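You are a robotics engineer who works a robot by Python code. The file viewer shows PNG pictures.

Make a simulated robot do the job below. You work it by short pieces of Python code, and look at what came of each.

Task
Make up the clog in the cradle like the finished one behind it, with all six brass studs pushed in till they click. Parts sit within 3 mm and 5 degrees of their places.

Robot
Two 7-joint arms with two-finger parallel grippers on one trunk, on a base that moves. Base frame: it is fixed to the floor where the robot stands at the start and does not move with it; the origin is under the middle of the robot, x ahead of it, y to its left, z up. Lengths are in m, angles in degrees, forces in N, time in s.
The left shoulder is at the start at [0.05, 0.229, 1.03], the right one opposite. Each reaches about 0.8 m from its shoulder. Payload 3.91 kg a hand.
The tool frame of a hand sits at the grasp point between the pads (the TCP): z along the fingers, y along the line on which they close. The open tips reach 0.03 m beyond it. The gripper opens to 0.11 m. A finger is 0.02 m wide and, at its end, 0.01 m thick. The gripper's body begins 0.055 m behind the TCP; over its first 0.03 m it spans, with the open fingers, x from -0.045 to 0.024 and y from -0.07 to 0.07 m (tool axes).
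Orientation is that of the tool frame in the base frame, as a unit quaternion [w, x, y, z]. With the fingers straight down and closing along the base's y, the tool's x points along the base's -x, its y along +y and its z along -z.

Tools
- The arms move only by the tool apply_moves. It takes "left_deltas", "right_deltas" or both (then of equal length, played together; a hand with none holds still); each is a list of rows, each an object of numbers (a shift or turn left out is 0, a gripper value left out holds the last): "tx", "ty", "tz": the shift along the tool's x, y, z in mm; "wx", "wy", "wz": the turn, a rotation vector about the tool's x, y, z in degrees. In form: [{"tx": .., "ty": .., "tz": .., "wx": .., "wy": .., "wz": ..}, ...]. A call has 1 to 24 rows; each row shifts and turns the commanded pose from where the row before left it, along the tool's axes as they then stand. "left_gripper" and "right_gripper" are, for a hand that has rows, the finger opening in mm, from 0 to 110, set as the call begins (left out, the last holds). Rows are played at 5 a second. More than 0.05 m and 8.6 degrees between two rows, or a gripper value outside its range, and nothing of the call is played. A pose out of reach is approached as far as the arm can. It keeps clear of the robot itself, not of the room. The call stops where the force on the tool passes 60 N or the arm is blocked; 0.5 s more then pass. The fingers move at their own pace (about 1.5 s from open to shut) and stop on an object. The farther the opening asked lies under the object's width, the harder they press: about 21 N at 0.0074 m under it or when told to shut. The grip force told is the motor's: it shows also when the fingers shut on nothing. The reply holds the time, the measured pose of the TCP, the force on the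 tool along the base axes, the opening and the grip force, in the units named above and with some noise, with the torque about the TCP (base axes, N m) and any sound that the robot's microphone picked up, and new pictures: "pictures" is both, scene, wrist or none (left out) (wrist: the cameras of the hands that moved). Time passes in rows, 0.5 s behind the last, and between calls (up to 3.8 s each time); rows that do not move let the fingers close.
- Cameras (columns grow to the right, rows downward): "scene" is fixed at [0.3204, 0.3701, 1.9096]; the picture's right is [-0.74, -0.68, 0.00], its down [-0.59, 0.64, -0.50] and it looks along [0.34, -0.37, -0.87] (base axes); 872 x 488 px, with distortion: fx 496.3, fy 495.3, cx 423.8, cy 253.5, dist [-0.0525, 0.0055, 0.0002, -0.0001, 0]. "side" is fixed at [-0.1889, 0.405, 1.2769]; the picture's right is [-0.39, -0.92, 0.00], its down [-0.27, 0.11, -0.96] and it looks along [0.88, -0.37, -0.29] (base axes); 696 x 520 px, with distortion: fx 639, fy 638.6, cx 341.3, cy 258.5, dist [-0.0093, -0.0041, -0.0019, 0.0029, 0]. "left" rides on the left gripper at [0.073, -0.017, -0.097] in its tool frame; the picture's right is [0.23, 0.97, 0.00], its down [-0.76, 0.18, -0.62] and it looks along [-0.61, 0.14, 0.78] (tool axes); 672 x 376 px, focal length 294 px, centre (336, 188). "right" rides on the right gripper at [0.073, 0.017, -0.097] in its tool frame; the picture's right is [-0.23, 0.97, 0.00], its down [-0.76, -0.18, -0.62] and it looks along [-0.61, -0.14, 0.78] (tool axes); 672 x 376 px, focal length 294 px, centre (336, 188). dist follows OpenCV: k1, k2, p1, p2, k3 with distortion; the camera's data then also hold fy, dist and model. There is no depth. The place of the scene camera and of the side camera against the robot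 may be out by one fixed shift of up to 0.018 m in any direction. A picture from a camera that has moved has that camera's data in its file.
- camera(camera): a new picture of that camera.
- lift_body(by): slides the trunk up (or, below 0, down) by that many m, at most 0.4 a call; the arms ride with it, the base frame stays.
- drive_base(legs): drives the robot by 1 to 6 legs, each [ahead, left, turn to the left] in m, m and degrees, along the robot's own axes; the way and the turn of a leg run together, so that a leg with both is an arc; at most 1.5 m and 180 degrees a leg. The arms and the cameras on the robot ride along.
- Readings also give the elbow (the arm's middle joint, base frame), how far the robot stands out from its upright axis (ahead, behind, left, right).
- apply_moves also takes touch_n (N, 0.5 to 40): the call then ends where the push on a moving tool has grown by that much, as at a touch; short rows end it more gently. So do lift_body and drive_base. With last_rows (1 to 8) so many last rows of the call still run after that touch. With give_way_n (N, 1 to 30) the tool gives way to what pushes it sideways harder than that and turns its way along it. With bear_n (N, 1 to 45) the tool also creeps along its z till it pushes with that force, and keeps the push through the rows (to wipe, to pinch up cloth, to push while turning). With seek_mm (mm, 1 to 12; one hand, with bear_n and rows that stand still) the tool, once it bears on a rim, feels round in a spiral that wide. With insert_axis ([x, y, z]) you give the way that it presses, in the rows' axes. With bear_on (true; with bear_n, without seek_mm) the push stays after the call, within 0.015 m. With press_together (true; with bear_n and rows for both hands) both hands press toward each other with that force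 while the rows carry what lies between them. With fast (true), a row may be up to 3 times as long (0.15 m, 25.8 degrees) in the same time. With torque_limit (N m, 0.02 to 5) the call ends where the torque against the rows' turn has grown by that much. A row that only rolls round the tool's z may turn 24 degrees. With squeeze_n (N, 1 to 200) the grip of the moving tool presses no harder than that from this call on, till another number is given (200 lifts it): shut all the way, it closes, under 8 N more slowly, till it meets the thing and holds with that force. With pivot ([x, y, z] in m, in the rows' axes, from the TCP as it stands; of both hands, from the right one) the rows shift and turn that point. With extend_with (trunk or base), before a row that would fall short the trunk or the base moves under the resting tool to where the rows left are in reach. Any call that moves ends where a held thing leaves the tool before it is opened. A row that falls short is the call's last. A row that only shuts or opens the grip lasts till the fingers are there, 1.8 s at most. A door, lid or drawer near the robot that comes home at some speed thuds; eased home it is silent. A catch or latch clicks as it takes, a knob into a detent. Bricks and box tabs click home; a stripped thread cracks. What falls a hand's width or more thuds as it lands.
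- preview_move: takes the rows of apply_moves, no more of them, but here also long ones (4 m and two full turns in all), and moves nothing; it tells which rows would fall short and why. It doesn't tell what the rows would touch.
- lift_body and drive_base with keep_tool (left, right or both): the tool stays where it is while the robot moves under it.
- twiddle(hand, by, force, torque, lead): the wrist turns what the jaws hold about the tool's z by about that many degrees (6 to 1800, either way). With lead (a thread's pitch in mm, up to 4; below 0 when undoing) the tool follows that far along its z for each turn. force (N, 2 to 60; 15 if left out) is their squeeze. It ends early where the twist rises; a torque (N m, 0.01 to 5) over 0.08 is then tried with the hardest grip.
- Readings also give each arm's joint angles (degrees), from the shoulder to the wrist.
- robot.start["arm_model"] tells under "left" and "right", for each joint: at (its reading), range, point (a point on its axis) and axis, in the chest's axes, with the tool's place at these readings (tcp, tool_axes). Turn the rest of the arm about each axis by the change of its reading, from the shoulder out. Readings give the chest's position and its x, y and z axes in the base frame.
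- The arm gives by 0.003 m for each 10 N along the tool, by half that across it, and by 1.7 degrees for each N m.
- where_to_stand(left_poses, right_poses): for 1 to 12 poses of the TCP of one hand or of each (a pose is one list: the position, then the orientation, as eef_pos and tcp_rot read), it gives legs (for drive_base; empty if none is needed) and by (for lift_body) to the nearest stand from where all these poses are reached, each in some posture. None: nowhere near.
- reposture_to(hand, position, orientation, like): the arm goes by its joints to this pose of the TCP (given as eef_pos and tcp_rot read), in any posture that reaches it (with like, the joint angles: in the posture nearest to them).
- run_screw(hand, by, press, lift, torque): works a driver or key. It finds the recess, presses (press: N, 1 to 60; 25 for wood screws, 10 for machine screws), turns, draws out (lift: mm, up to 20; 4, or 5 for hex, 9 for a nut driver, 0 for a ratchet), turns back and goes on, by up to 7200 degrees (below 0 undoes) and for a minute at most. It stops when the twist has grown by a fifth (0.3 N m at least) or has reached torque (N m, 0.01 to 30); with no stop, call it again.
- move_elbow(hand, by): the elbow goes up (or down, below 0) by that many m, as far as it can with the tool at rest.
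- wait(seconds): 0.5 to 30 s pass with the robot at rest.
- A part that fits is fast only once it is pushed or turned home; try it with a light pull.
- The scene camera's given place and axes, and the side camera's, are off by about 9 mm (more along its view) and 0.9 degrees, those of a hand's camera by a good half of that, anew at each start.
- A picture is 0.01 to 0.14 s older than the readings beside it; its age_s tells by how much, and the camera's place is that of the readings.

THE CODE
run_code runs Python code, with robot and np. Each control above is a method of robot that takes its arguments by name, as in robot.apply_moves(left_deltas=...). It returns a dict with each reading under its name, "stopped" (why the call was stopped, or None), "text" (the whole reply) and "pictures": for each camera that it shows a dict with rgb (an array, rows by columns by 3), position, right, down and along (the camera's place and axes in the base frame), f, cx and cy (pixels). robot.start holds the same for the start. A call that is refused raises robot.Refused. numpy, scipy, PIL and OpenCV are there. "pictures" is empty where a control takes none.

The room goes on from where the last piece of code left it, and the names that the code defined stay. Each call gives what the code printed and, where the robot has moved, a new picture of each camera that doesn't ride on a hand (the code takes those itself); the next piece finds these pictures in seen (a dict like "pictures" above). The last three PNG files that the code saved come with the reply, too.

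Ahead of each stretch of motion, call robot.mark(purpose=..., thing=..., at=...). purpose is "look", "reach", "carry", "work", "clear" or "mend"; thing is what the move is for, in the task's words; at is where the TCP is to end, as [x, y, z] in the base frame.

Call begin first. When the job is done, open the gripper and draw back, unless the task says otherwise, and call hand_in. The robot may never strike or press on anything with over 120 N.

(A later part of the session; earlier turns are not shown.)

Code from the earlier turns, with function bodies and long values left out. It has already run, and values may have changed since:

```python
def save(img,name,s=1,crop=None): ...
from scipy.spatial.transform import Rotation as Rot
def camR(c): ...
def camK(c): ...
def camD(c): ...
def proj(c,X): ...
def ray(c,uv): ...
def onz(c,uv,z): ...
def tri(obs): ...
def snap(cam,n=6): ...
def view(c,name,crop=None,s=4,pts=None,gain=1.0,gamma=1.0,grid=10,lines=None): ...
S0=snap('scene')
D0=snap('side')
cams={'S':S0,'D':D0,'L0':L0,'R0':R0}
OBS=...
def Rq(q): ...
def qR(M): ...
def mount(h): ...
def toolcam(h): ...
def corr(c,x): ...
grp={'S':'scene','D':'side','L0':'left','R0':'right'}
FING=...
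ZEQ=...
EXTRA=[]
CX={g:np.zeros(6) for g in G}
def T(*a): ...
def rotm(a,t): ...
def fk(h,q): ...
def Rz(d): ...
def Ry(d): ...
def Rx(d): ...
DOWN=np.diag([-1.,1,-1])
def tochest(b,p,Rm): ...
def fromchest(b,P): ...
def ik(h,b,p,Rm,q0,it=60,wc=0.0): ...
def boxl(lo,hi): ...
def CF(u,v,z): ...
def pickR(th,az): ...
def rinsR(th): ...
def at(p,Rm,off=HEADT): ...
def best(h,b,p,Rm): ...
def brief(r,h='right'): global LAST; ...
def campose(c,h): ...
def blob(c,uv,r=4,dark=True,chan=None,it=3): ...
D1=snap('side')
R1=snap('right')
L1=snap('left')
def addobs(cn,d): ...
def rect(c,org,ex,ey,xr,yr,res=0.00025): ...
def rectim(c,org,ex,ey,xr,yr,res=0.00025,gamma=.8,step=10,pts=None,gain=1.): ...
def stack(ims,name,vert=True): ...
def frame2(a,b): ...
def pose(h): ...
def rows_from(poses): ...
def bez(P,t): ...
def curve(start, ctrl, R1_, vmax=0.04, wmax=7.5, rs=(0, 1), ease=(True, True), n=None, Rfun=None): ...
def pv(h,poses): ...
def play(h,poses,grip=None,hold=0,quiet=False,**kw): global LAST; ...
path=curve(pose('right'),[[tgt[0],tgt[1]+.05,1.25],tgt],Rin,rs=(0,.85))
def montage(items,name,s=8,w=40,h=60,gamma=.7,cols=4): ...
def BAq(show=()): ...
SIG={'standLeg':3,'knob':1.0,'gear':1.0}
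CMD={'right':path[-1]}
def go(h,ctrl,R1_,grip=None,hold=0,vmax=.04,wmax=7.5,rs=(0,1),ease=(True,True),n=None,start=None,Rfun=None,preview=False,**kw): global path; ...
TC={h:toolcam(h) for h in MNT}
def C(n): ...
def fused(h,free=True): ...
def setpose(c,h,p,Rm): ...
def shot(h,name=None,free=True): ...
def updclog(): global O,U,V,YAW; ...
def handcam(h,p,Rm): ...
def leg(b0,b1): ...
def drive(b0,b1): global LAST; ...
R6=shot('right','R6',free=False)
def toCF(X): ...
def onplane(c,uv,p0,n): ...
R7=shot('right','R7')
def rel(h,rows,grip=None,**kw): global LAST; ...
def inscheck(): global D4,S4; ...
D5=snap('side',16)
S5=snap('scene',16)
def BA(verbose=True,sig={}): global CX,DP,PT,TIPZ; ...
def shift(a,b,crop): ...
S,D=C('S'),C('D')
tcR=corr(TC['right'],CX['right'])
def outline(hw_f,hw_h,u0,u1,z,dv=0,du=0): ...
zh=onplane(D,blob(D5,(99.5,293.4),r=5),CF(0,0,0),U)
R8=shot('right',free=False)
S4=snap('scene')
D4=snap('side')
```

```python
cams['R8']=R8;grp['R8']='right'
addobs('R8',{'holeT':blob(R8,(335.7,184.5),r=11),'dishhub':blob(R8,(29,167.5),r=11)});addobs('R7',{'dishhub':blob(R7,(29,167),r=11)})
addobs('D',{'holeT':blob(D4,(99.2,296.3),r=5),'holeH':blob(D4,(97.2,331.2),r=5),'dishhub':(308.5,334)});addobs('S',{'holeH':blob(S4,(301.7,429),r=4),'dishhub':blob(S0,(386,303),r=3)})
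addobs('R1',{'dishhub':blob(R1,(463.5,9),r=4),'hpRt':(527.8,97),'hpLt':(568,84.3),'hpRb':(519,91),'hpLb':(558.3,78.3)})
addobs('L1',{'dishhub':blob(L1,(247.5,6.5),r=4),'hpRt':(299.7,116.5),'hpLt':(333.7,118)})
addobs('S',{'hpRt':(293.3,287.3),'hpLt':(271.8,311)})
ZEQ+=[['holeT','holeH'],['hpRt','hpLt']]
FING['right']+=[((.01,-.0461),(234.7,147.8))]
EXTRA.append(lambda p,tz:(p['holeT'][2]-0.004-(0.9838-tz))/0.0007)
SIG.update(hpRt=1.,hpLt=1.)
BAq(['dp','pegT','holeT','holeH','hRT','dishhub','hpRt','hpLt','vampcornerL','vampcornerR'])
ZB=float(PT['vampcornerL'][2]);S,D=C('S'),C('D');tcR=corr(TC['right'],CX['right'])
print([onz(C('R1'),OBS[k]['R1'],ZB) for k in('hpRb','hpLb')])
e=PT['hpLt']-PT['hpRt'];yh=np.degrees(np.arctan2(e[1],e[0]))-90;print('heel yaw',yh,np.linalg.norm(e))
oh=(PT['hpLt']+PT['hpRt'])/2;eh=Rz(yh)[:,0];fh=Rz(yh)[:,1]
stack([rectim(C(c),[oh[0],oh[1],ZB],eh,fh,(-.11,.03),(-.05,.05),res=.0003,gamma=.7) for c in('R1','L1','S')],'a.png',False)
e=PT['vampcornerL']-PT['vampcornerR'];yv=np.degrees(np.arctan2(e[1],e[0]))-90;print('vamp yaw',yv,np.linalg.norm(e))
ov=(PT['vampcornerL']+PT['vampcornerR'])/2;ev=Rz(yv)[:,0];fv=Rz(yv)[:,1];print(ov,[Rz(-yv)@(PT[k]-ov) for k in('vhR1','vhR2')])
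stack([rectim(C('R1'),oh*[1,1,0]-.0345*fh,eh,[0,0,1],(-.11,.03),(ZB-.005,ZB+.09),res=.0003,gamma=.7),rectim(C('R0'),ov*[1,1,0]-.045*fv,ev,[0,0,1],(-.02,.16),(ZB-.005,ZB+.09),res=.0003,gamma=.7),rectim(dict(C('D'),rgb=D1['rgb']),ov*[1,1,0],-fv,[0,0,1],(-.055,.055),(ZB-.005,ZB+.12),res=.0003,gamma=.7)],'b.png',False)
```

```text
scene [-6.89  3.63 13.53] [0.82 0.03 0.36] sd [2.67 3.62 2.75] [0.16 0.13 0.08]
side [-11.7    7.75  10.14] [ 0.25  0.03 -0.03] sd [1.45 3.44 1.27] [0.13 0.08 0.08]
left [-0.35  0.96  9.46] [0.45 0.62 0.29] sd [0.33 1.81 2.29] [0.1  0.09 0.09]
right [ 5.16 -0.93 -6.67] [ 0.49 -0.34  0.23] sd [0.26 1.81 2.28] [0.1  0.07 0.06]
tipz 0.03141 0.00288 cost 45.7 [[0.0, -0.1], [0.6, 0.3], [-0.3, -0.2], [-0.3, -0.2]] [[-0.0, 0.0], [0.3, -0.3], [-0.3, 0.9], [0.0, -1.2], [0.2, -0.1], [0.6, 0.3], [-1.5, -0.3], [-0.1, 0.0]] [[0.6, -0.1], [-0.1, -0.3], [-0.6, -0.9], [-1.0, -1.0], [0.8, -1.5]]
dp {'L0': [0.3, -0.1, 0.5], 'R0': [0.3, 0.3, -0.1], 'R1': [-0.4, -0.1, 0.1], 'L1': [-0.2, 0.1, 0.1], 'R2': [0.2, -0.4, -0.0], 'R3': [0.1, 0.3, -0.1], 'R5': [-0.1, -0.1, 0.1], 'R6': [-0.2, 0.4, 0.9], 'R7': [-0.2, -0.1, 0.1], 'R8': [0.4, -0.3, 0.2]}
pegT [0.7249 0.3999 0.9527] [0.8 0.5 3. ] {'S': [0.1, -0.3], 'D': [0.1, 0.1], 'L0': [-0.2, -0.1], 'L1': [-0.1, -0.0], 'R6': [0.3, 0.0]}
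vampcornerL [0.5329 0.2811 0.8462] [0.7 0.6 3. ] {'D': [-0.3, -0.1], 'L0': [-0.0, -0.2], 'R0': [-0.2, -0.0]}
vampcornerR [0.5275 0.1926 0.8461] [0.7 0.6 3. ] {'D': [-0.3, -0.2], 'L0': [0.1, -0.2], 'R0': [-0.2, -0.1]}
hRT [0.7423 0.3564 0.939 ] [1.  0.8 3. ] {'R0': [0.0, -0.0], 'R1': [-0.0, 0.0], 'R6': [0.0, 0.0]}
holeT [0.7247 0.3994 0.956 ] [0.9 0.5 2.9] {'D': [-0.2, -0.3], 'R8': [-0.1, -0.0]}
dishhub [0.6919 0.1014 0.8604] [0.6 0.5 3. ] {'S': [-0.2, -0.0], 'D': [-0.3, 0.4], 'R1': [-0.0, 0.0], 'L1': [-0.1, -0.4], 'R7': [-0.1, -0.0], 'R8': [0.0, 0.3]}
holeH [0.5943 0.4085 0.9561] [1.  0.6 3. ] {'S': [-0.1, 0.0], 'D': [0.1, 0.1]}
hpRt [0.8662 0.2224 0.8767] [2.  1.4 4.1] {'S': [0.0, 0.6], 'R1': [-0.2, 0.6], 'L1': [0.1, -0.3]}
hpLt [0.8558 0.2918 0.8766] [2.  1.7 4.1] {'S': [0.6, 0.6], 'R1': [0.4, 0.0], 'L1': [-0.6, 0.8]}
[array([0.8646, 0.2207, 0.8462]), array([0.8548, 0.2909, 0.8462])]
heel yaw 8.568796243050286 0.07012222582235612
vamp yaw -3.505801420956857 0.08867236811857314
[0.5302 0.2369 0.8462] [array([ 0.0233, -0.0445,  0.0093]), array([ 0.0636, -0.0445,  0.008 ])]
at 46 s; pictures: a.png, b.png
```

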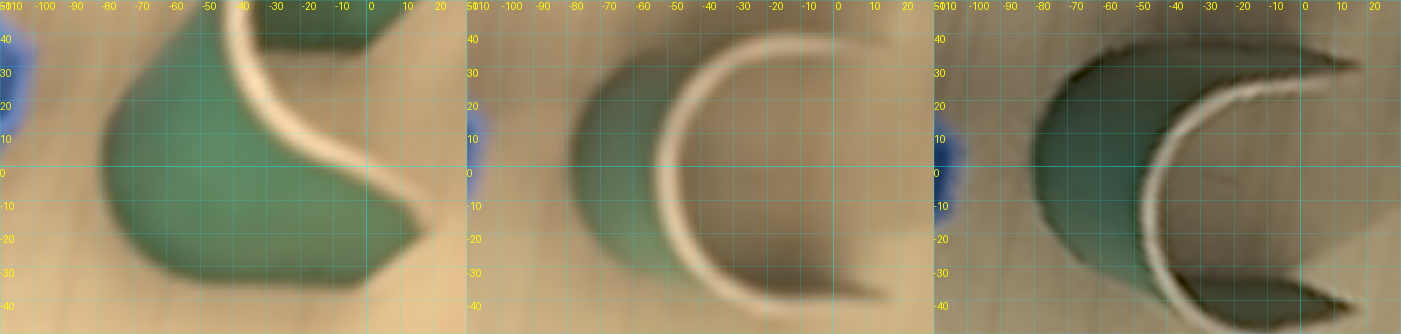

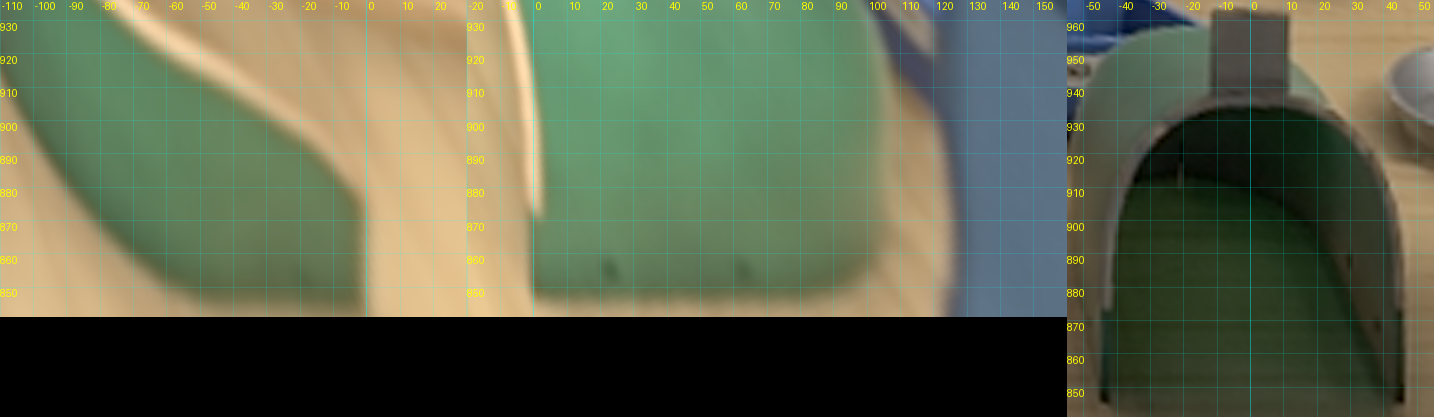

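```python
U,V,YAW,_=frame2('holeT','holeH');O=PT['holeT']*[1,1,0];print(O,YAW,frame2('pegT','pegH')[2])
YAW=(YAW+frame2('pegT','pegH')[2])/2;U=Rz(YAW)[:,0];V=Rz(YAW)[:,1];Rc0=Rz(YAW)@DOWN
def boxpts(lo,hi,st=.006):
    ax=[np.linspace(a,b,max(2,int(np.ceil((b-a)/st))+1)) for a,b in zip(lo,hi)]
    Pp=np.array(np.meshgrid(*ax,indexing='ij')).reshape(3,-1).T
    return Pp[(np.isclose(Pp,lo)|np.isclose(Pp,hi)).any(1)]
def cylpts(r,z0,z1):
    return np.array([[r*np.cos(a),r*np.sin(a),z] for a in np.linspace(0,2*np.pi,24,endpoint=False) for z in np.linspace(z0,z1,6)])
def handpts(h,op):
    o=op/2000;s=1 if h=='right' else -1;d={}
    d['fing']=np.vstack([boxpts((-.01,a,.005),(.01,b,TIPZ+.001),.003) for a,b in((o,o+.0105),(-o-.0105,-o))]+[boxpts((-.01,a,-.045),(.01,b,.005),.005) for a,b in((o,o+.0135),(-o-.0135,-o))]+[boxpts((-.012,a,-.06),(.012,b,-.042)) for a,b in((o,o+.015),(-o-.015,-o))])
    d['body']=np.vstack([boxpts((-.024,-.056,-.098),(.024,.056,-.053)),boxpts((-.045,-.022,-.098),(-.024,.022,-.066))])
    d['wrist']=np.vstack([cylpts(.038,-.135,-.098),cylpts(.055,-.24,-.145)])
    cp,M=mount(h);d['cam']=boxpts((-.013,-.013,-.025),(.013,.013,.002),.006)@M+cp
    return d
def obox(org,yaw,lo,hi,R_=None): return (np.array(org,float),Rz(yaw) if R_ is None else R_,np.array(lo,float),np.array(hi,float))
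def vampboxes(org,yaw):
    L=[]
    for (u0,u1,H,W) in((-.002,.03,.092,.046),(.03,.06,.086,.046),(.06,.09,.078,.046),(.09,.115,.066,.043),(.115,.14,.048,.033)):
        for f,g in((1,.52),(.92,.72),(.75,.87),(.5,.96),(.25,1)): L.append(obox(org,yaw,(u0,-W*f,0),(u1,W*f,H*g)))
    return L+[obox(org,yaw,(0,-.012,.085),(.008,.012,.118))]
def heelboxes(org,yaw): return [obox(org,yaw,(-.08,-.036,0),(-.04,.036,.072)),obox(org,yaw,(-.04,-.036,0),(-.02,.036,.06)),obox(org,yaw,(-.02,-.036,0),(0,.036,.047))]
WORLD={'bench':[obox([0,0,0],0,(.47,-1,.8),(1.1,.7,ZB))],
'stand':[obox(O,YAW,(-.15,.121,.98),(.155,.245,.994)),obox(O,YAW,(-.15,.124,ZB),(-.132,.245,.98)),obox(O,YAW,(.128,.122,ZB),(.15,.245,.98))],
'model':[obox(O,YAW,(-.135,.135,.994),(.14,.235,1.025)),obox(O,YAW,(0,.127,1.02),(.056,.14,1.038)),obox(O,YAW,(-.095,.137,1.02),(-.078,.15,1.038))]+vampboxes(CF(-.016,.184,1.02),YAW)+heelboxes(CF(-.068,.184,1.02),YAW),
'cradle':[obox(O,YAW,(-.2,-.061,ZB),(.125,.061,.859)),obox(O,YAW,(-.19,-.03,ZB),(.11,.03,.915)),obox(O,YAW,(-.012,-.057,.89),(.024,.057,.913)),obox(O,YAW,(-.135,-.047,.89),(-.1,.047,.913))],
'sole':[obox(O,YAW,(-.06,-.047,.9),(.098,.047,.930)),obox(O,YAW,(-.178,-.038,.9),(-.06,.038,.930)),obox(O,YAW,(-.06,-.042,.9),(.094,.042,.956)),obox(O,YAW,(-.174,-.033,.9),(-.06,.033,.956))],
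'bins':[obox([0,0,0],0,(.69,.2,ZB),(.75,.285,.881)),obox([0,0,0],0,(.82,.1,ZB),(.903,.163,.881)),obox([0,0,0],0,(.652,.06,ZB),(.732,.142,.862))],
'block':[obox([.948,.305,0],-5.6,(-.054,-.034,ZB),(.054,.034,.858))],
'wall':[obox([1.027,.335,0],YAW,(0,-1,0),(.1,1,2)),obox([.8,.685,0],YAW,(-2,0,0),(1,.1,2))],
'card':[obox([.812,.072,ZB],0,(-.002,-.42,0),(.01,0.003,.295),Rz(YAW)@Ry(32)),obox([.812,.072,ZB],YAW,(0,-.42,0),(.16,0,.005))],
'vamp':vampboxes(ov,yv),'heel':heelboxes([oh[0],oh[1],ZB],yh)}
def sdbox(Pw,b):
    Q=(Pw-b[0])@b[1];d=np.maximum(b[2]-Q,Q-b[3]);return np.linalg.norm(np.maximum(d,0),axis=1)+np.minimum(d.max(1),0)
def clear(h,poses,op,extra=None,skip=(),lim=0.02,sub=2):
    H=handpts(h,op)
    if extra is not None:H['load']=extra
    ps=[]
    for (p0,R0),(p1,R1_) in zip(poses[:-1],poses[1:]):
        w=Rot.from_matrix(R0.T@R1_).as_rotvec()
        for f in np.arange(sub)/sub: ps.append((p0+(p1-p0)*f,R0@Rot.from_rotvec(w*f).as_matrix()))
    ps.append(poses[-1]);out={}
    for i,(p,Rm) in enumerate(ps):
        for part,Q in H.items():
            Pw=p+Q@Rm.T
            for k,bs in WORLD.items():
                if k in skip or (part,k) in skip:continue
                d=min(sdbox(Pw,b).min() for b in bs)
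                if d<lim and d<out.get((part,k),(9,))[0]:out[(part,k)]=(d,i/sub)
    print('clearance mm (row):',{a+'-'+b:(round(d*1000,1),i) for (a,b),(d,i) in out.items()})
CMD['right']=fused('right',False)
gv=ov+0.052*ev;gv[2]=ZB+0.018+TIPZ;Rv=Rz(yv)@DOWN;p=CMD['right'][0]
up=lambda p,dz:np.array(p)+[0,0,dz]
ctrl=[up(p,.05),up(gv,.17),up(gv,.12),up(gv,.08),gv]
go('right',ctrl,Rv,vmax=.035,preview=True);clear('right',path,110)
```

```text
[0.7247 0.3994 0.    ] -4.010664947875827 -3.751543554151747
12 rows; every row is in reach
clearance mm (row): {'fing-sole': (np.float64(12.1), 0.0), 'fing-vamp': (np.float64(9.0), 10.5), 'body-vamp': (np.float64(10.4), 12.0), 'fing-bench': (np.float64(17.0), 12.0)}
at 46 s; pictures: scene, side
```

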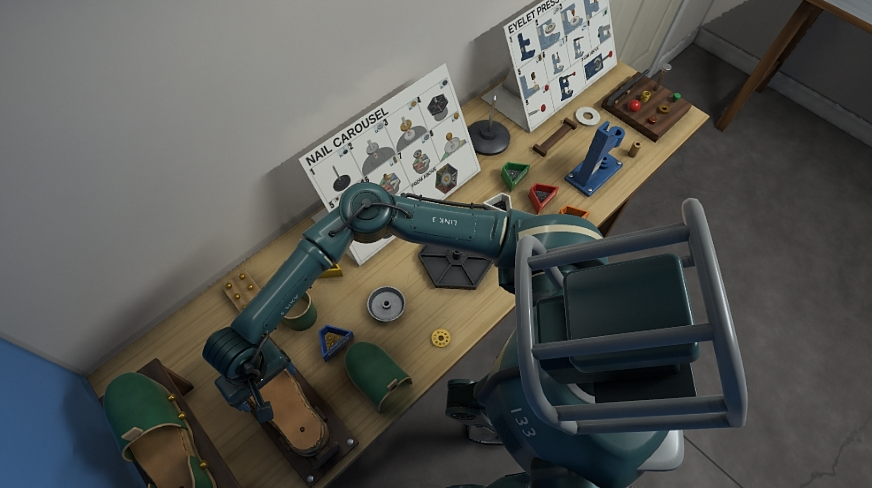

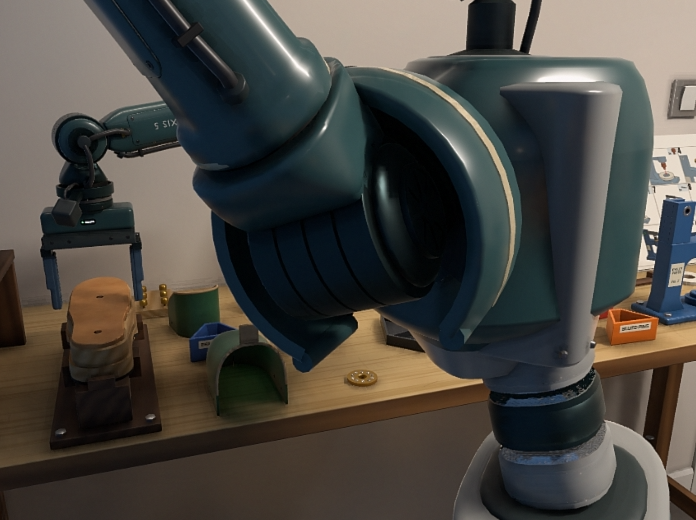

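```python
robot.mark(purpose='reach',thing='vamp (green toe piece)',at=gv.tolist())
r=go('right',ctrl,Rv,grip=110,vmax=.03)
print('reading',np.array(r['right_eef_pos'])-gv)
R9=shot('right','R9');view(R9,'a.png',None,2,grid=20,pts=proj(C('R9'),[PT['vampcornerL'],PT['vampcornerR']]),gamma=.8)
```

```text
t 48.8 stopped: None | pos [0.5816 0.2361 0.8967] err mm [-0.5  2.4  1.1] rot err [ 0.12 -0.05  0.18]
   F [-0.1, -0.1, -0.3] T [0.01, -0.03, 0.0] open 0.1102 grip 0.1 q [97.5, 28.7, -116.1, 118.9, -95.4, 67.2, -45.4] elbow [0.7482, 0.0148, 1.2031]
   {"right joints allow a turn about the tool's z of": [220.0, -120.0], 'chest position': [0.261, 0.0679, 1.1782]}
reading [-0.0003  0.0016  0.0002]
at 49 s; pictures: scene, side, a.png
```

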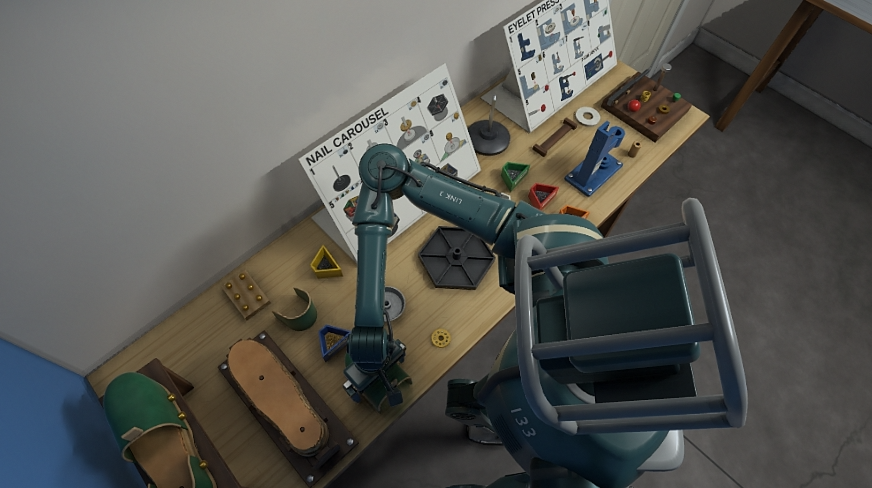

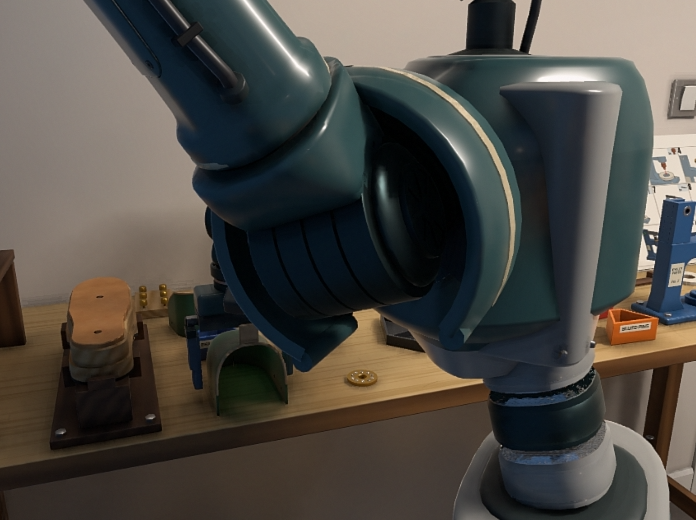

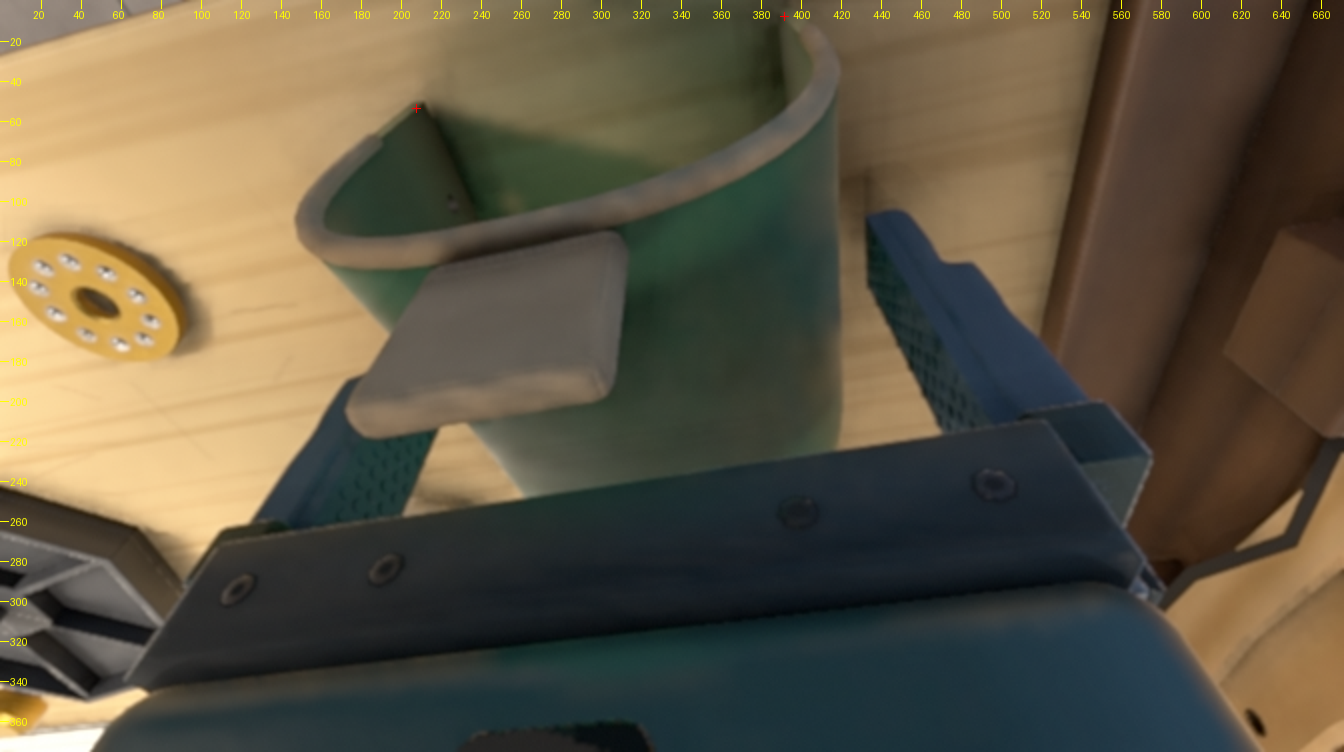

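```python
setpose(R9,'right',*fused('right',False))
CMD['right']=(CMD['right'][0]+[-.0003,.0012,.0004],CMD['right'][1])
r=go('right',[gv],Rv,grip=0,n=1,hold=6,squeeze_n=16)
R10=shot('right');S6=snap('scene')
view(R10,'a.png',None,2,grid=20,gamma=.8)
montage([(R9,(215,75)),(R10,(215,75)),(R9,(400,30)),(R10,(400,30))],'b.png',s=6,w=58,h=80,gamma=.6)
```

```text
t 50.3 stopped: None | pos [0.5834 0.2338 0.8978] err mm [1.3 0.2 2.2] rot err [ 0.07 -0.08  0.19]
   F [-0.4, 0.9, 0.6] T [-0.04, 0.04, 0.01] open 0.091 grip 14.3 q [97.4, 28.9, -116.2, 119.2, -95.6, 67.2, -45.3] elbow [0.7488, 0.0138, 1.203]
   {"right joints allow a turn about the tool's z of": [220.0, -120.0], 'chest position': [0.261, 0.0679, 1.1782]}
at 50 s; pictures: scene, side, a.png, b.png
```

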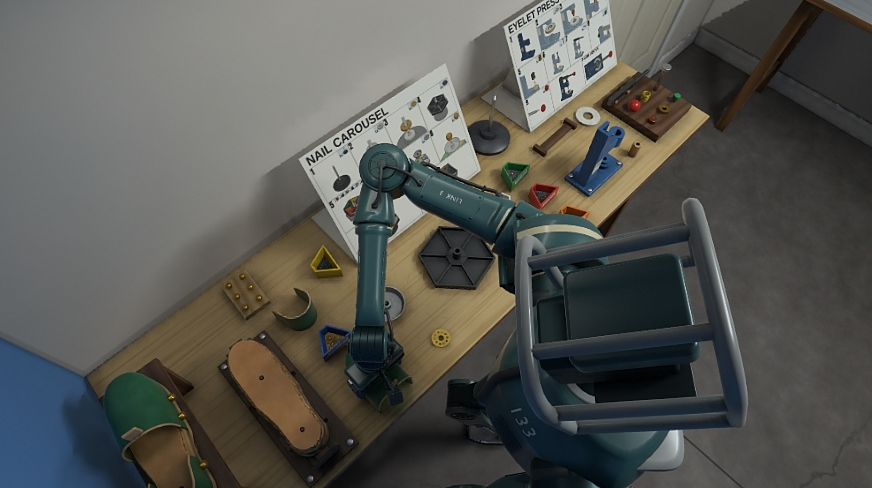

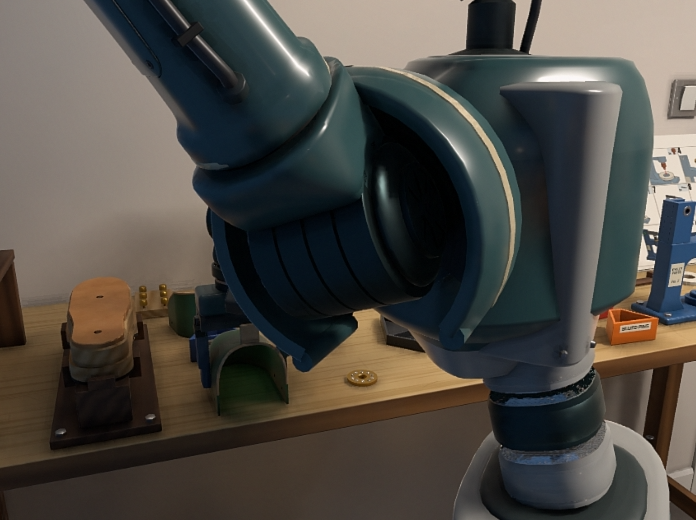

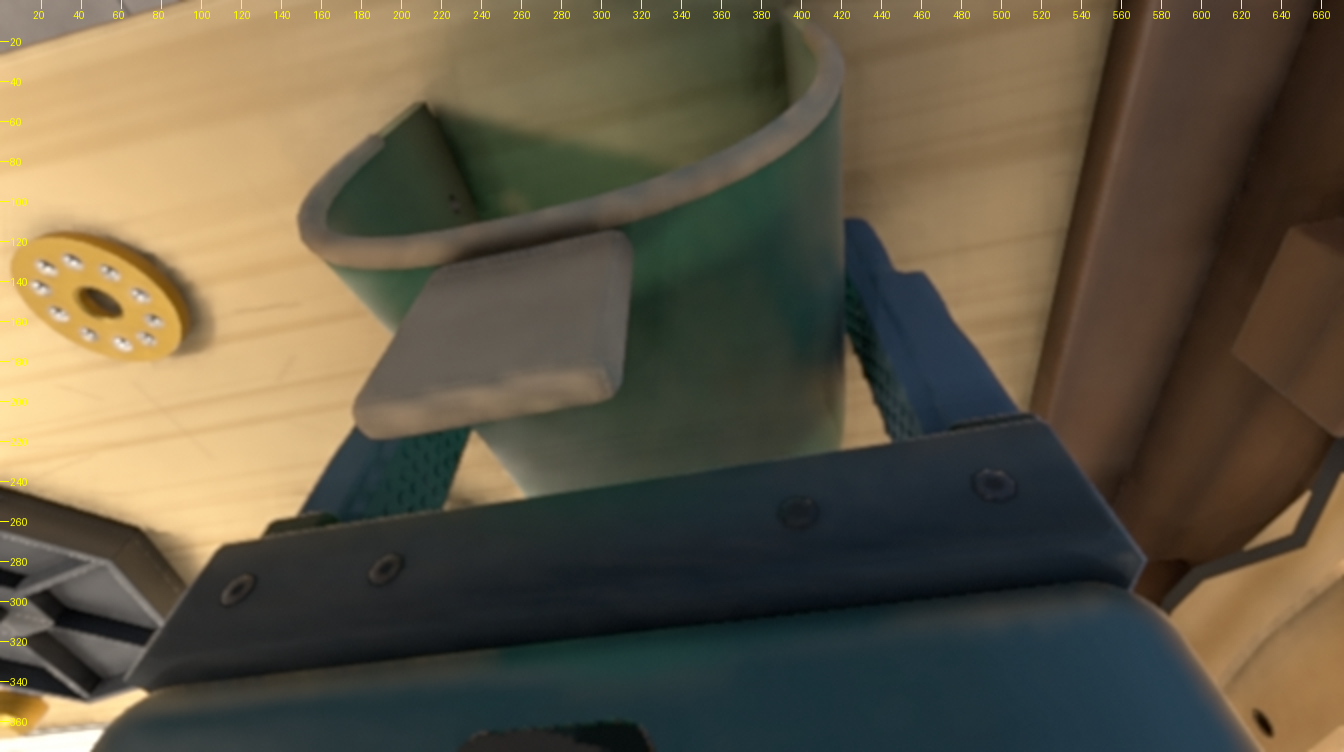

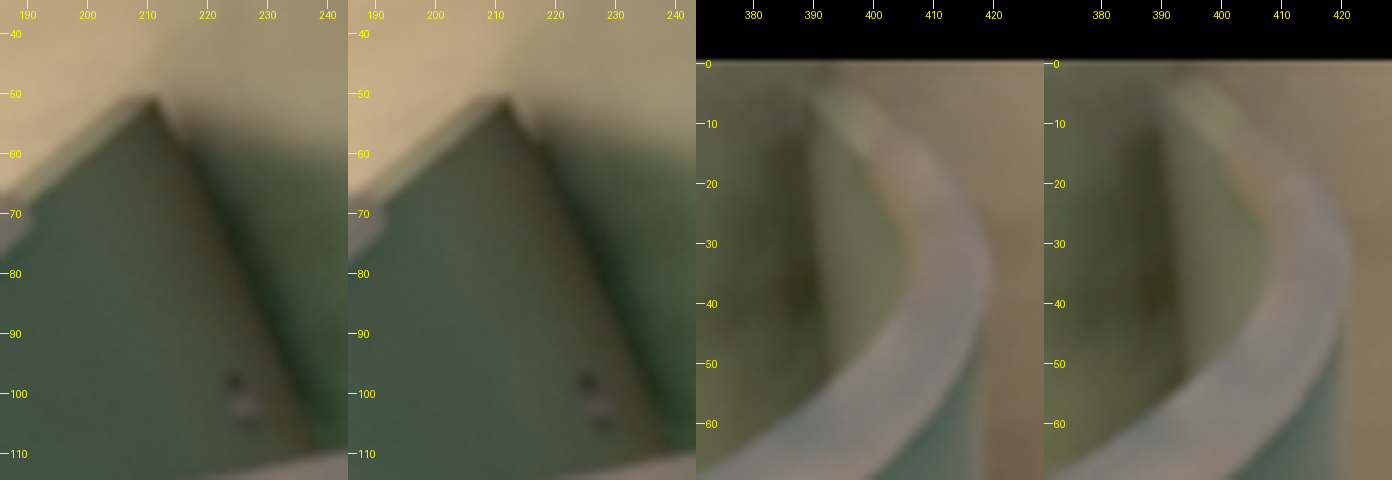

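```python
zt=R10['tcp'][0][2]-ZB;print(zt)
cs=[onz(tcR,uv,zt) for uv in[(212.3,50.3),(206.5,51),(390,5),(397.5,2)]];print(np.array(cs))
print('hole',onplane(tcR,(226,100),[0,-.043,0],np.array([0,1.,0])))
vx=np.mean(cs,0)[0]
tgtV=CF(-.0435+vx+0.003,0,0.962+zt);print(tgtV)
p=CMD['right'][0]
ctrl=[up(p,.12),up(p,.16),up(tgtV,.04),tgtV]
go('right',ctrl,Rc0,vmax=.028,preview=True)
load=boxpts((vx-.14,-.046,-.04),(vx,.046,zt),.008)
clear('right',path,91,extra=load,skip=('vamp',))
```

```text
0.050244503476516544
[[ 0.0528 -0.0429  0.0502]
 [ 0.0531 -0.0458  0.0502]
 [ 0.0526  0.0425  0.0502]
 [ 0.053   0.0458  0.0502]]
hole [ 0.0316 -0.043   0.0403]
[0.7371 0.3986 1.0122]
15 rows; every row is in reach
clearance mm (row): {'fing-bench': (np.float64(17.0), 0.0), 'load-bench': (np.float64(-0.8), 0.0), 'load-bins': (np.float64(17.7), 2.5), 'load-sole': (np.float64(6.0), 15.0)}
at 50 s; pictures: scene, side
```

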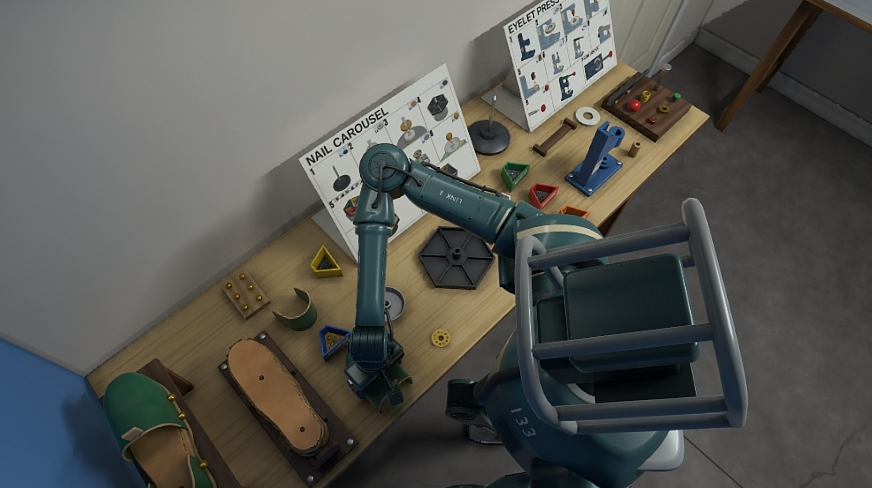

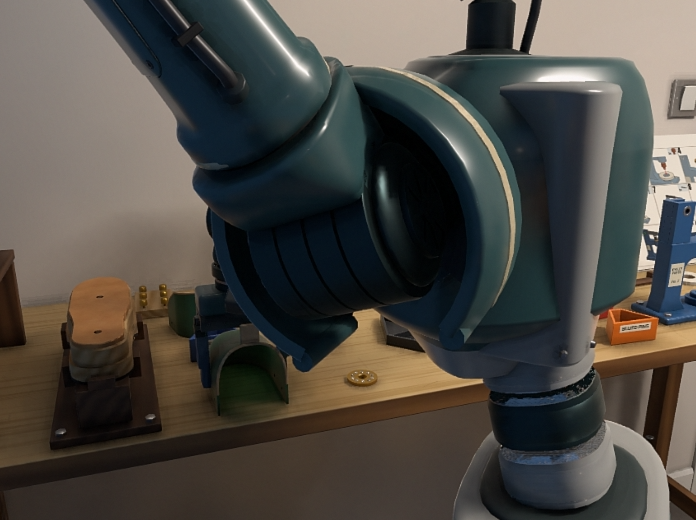

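```python
tgtV=CF(-.0425+vx+0.003,0,0.958+zt)
ctrl=[up(p,.12),up(p,.16),up(tgtV,.06),up(tgtV,.03),tgtV]
robot.mark(purpose='carry',thing='vamp (green toe piece)',at=CF(-.0425+vx,0,0.930+zt).tolist())
r=go('right',ctrl,Rc0,vmax=.028,hold=1)
print('reading',toCF(r['right_eef_pos']),'cam',toCF(pose('right')[0]))
R11=shot('right',free=False);D6=snap('side',12)
view(R11,'a.png',(140,0,460,200),4,grid=20,gamma=.7)
view(D6,'b.png',(45,235,155,375),7,gamma=.6)
stack([rectim(dict(tcR,rgb=R11['rgb']),[0,0,z],[-1,0,0],[0,1,0],(-.07,-.02),(-.055,.055),res=.00012,step=5,gamma=.6) for z in(zt,zt+.002,zt+.0065)],'c.png',False)
```

```text
t 53.7 stopped: None | pos [0.7395 0.3957 1.0092] err mm [ 1.5 -2.8  1. ] rot err [ 0.03  0.19 -0.02]
   F [-1.4, -0.4, -0.8] T [-0.01, 0.0, 0.0] open 0.091 grip 14.4 q [99.5, 11.5, -104.2, 59.4, -75.5, 84.4, -88.8] elbow [0.7076, 0.0985, 1.2216]
   {"right joints allow a turn about the tool's z of": [270.0, -80.0], 'chest position': [0.2611, 0.0679, 1.1781]}
reading [ 0.0154 -0.0033  1.0087] cam [ 0.0151 -0.0027  1.0092]
at 54 s; pictures: scene, side, a.png, b.png, c.png
```

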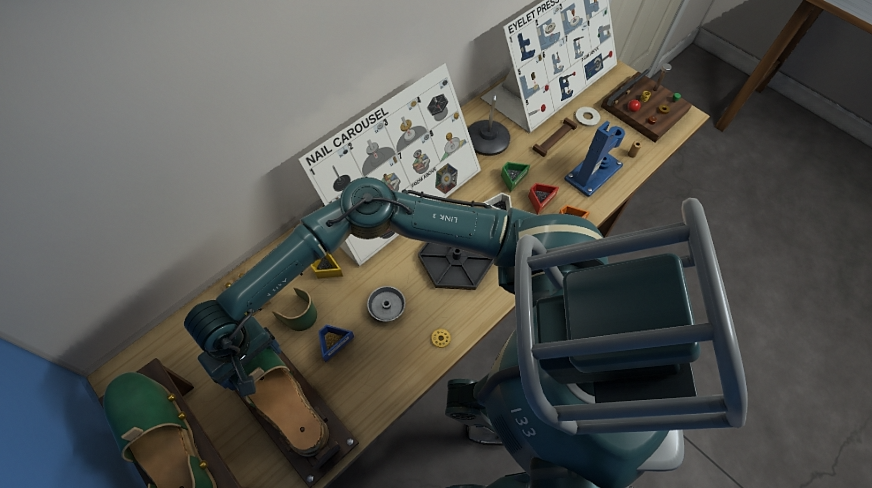

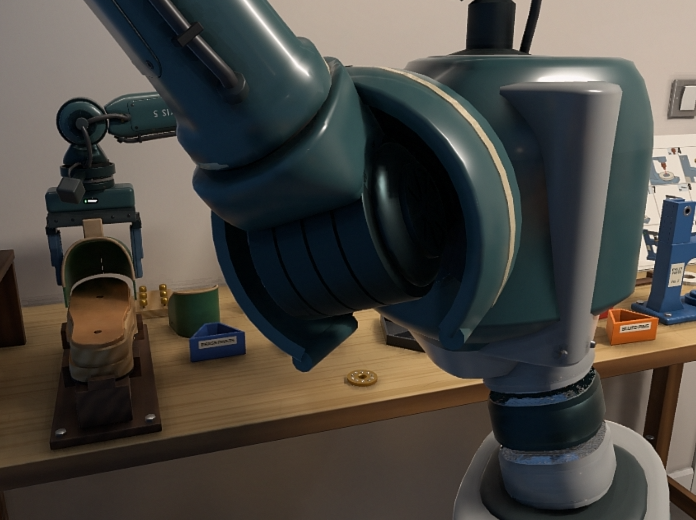

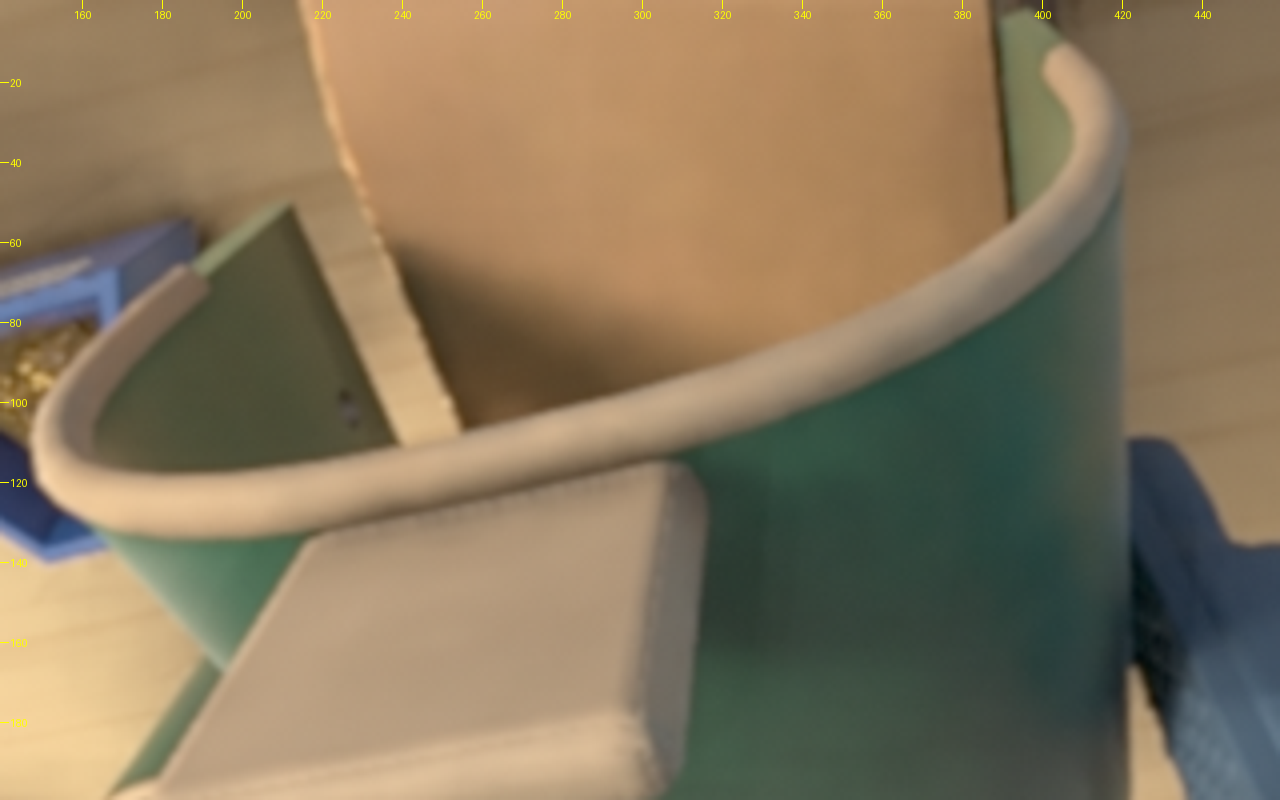

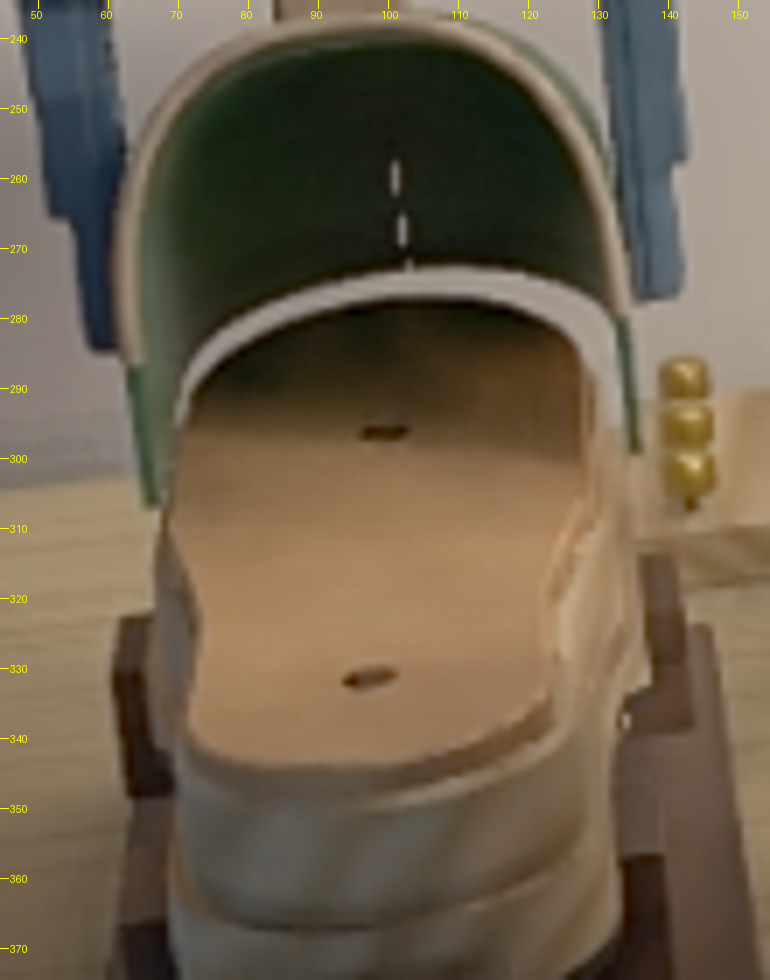

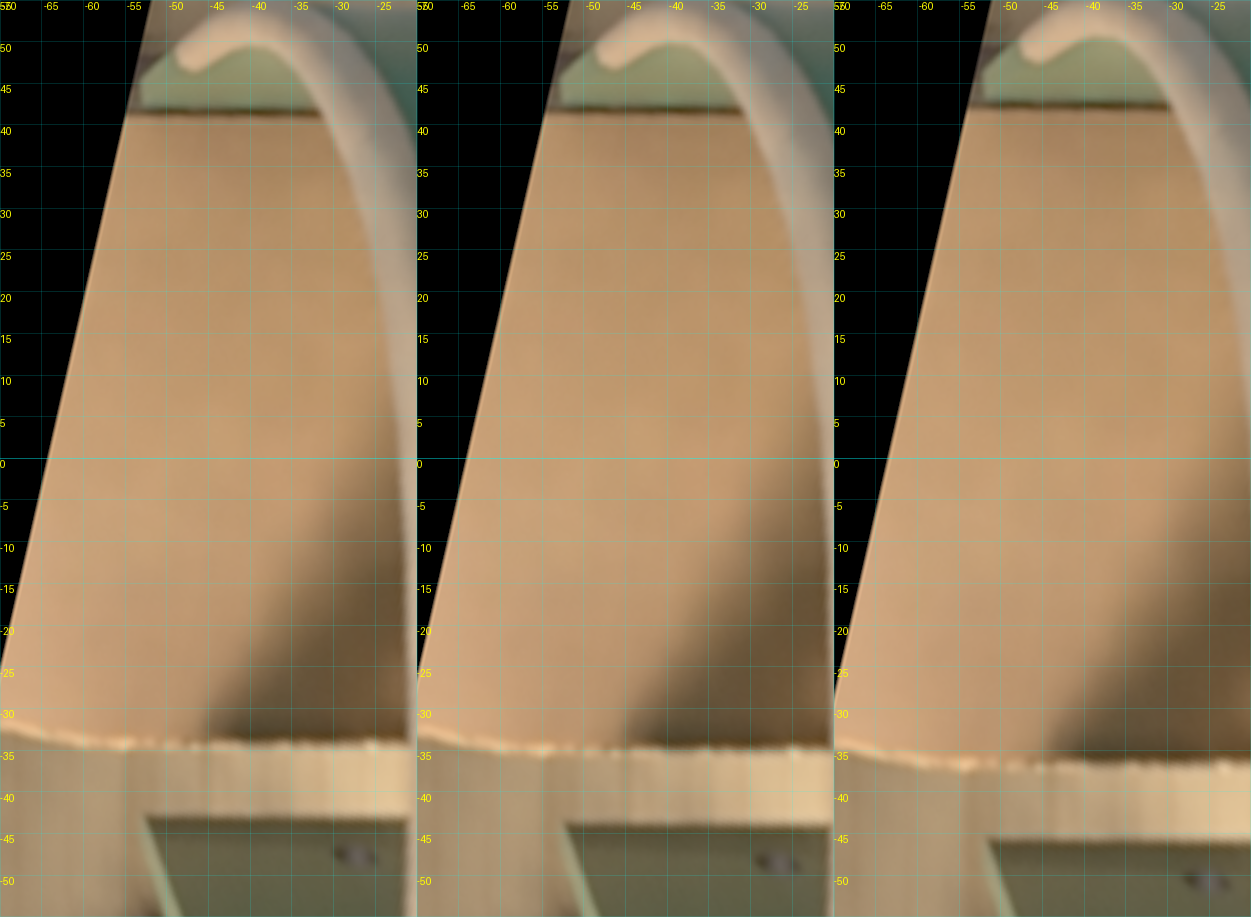

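```python
r=rel('right',[dict(ty=2.0,tx=.7),dict(ty=0.9,tx=.3,tz=1.5),dict(tz=2),dict(tz=2.5),dict(tz=2.5),dict(tz=2.5)]+[dict(tz=3.5)]*4+[dict(tz=2)]*4,touch_n=5)
R11=shot('right',free=False);D6=snap('side',12)
view(R11,'a.png',(140,0,460,200),4,grid=20,gamma=.7)
view(D6,'b.png',(45,235,155,375),7,gamma=.6)
```

```text
t 57.0 stopped: stopped in row 14 (right hand): the force on the tool changed by as much as was asked; the commanded pose now lies on the row's line, as far along as the tool got | pos [0.7372 0.3994 0.9787] CF [0.0125 0.0008 0.9787]
   F [0.0, 0.6, 0.5] T [-0.02, 0.02, 0.04] open 0.091 grip 15.1 q [96.6, 10.7, -105.1, 58.9, -77.2, 81.5, -88.3]
   {'chest position': [0.2609, 0.0678, 1.1781]}
at 57 s; pictures: scene, side, a.png, b.png
```

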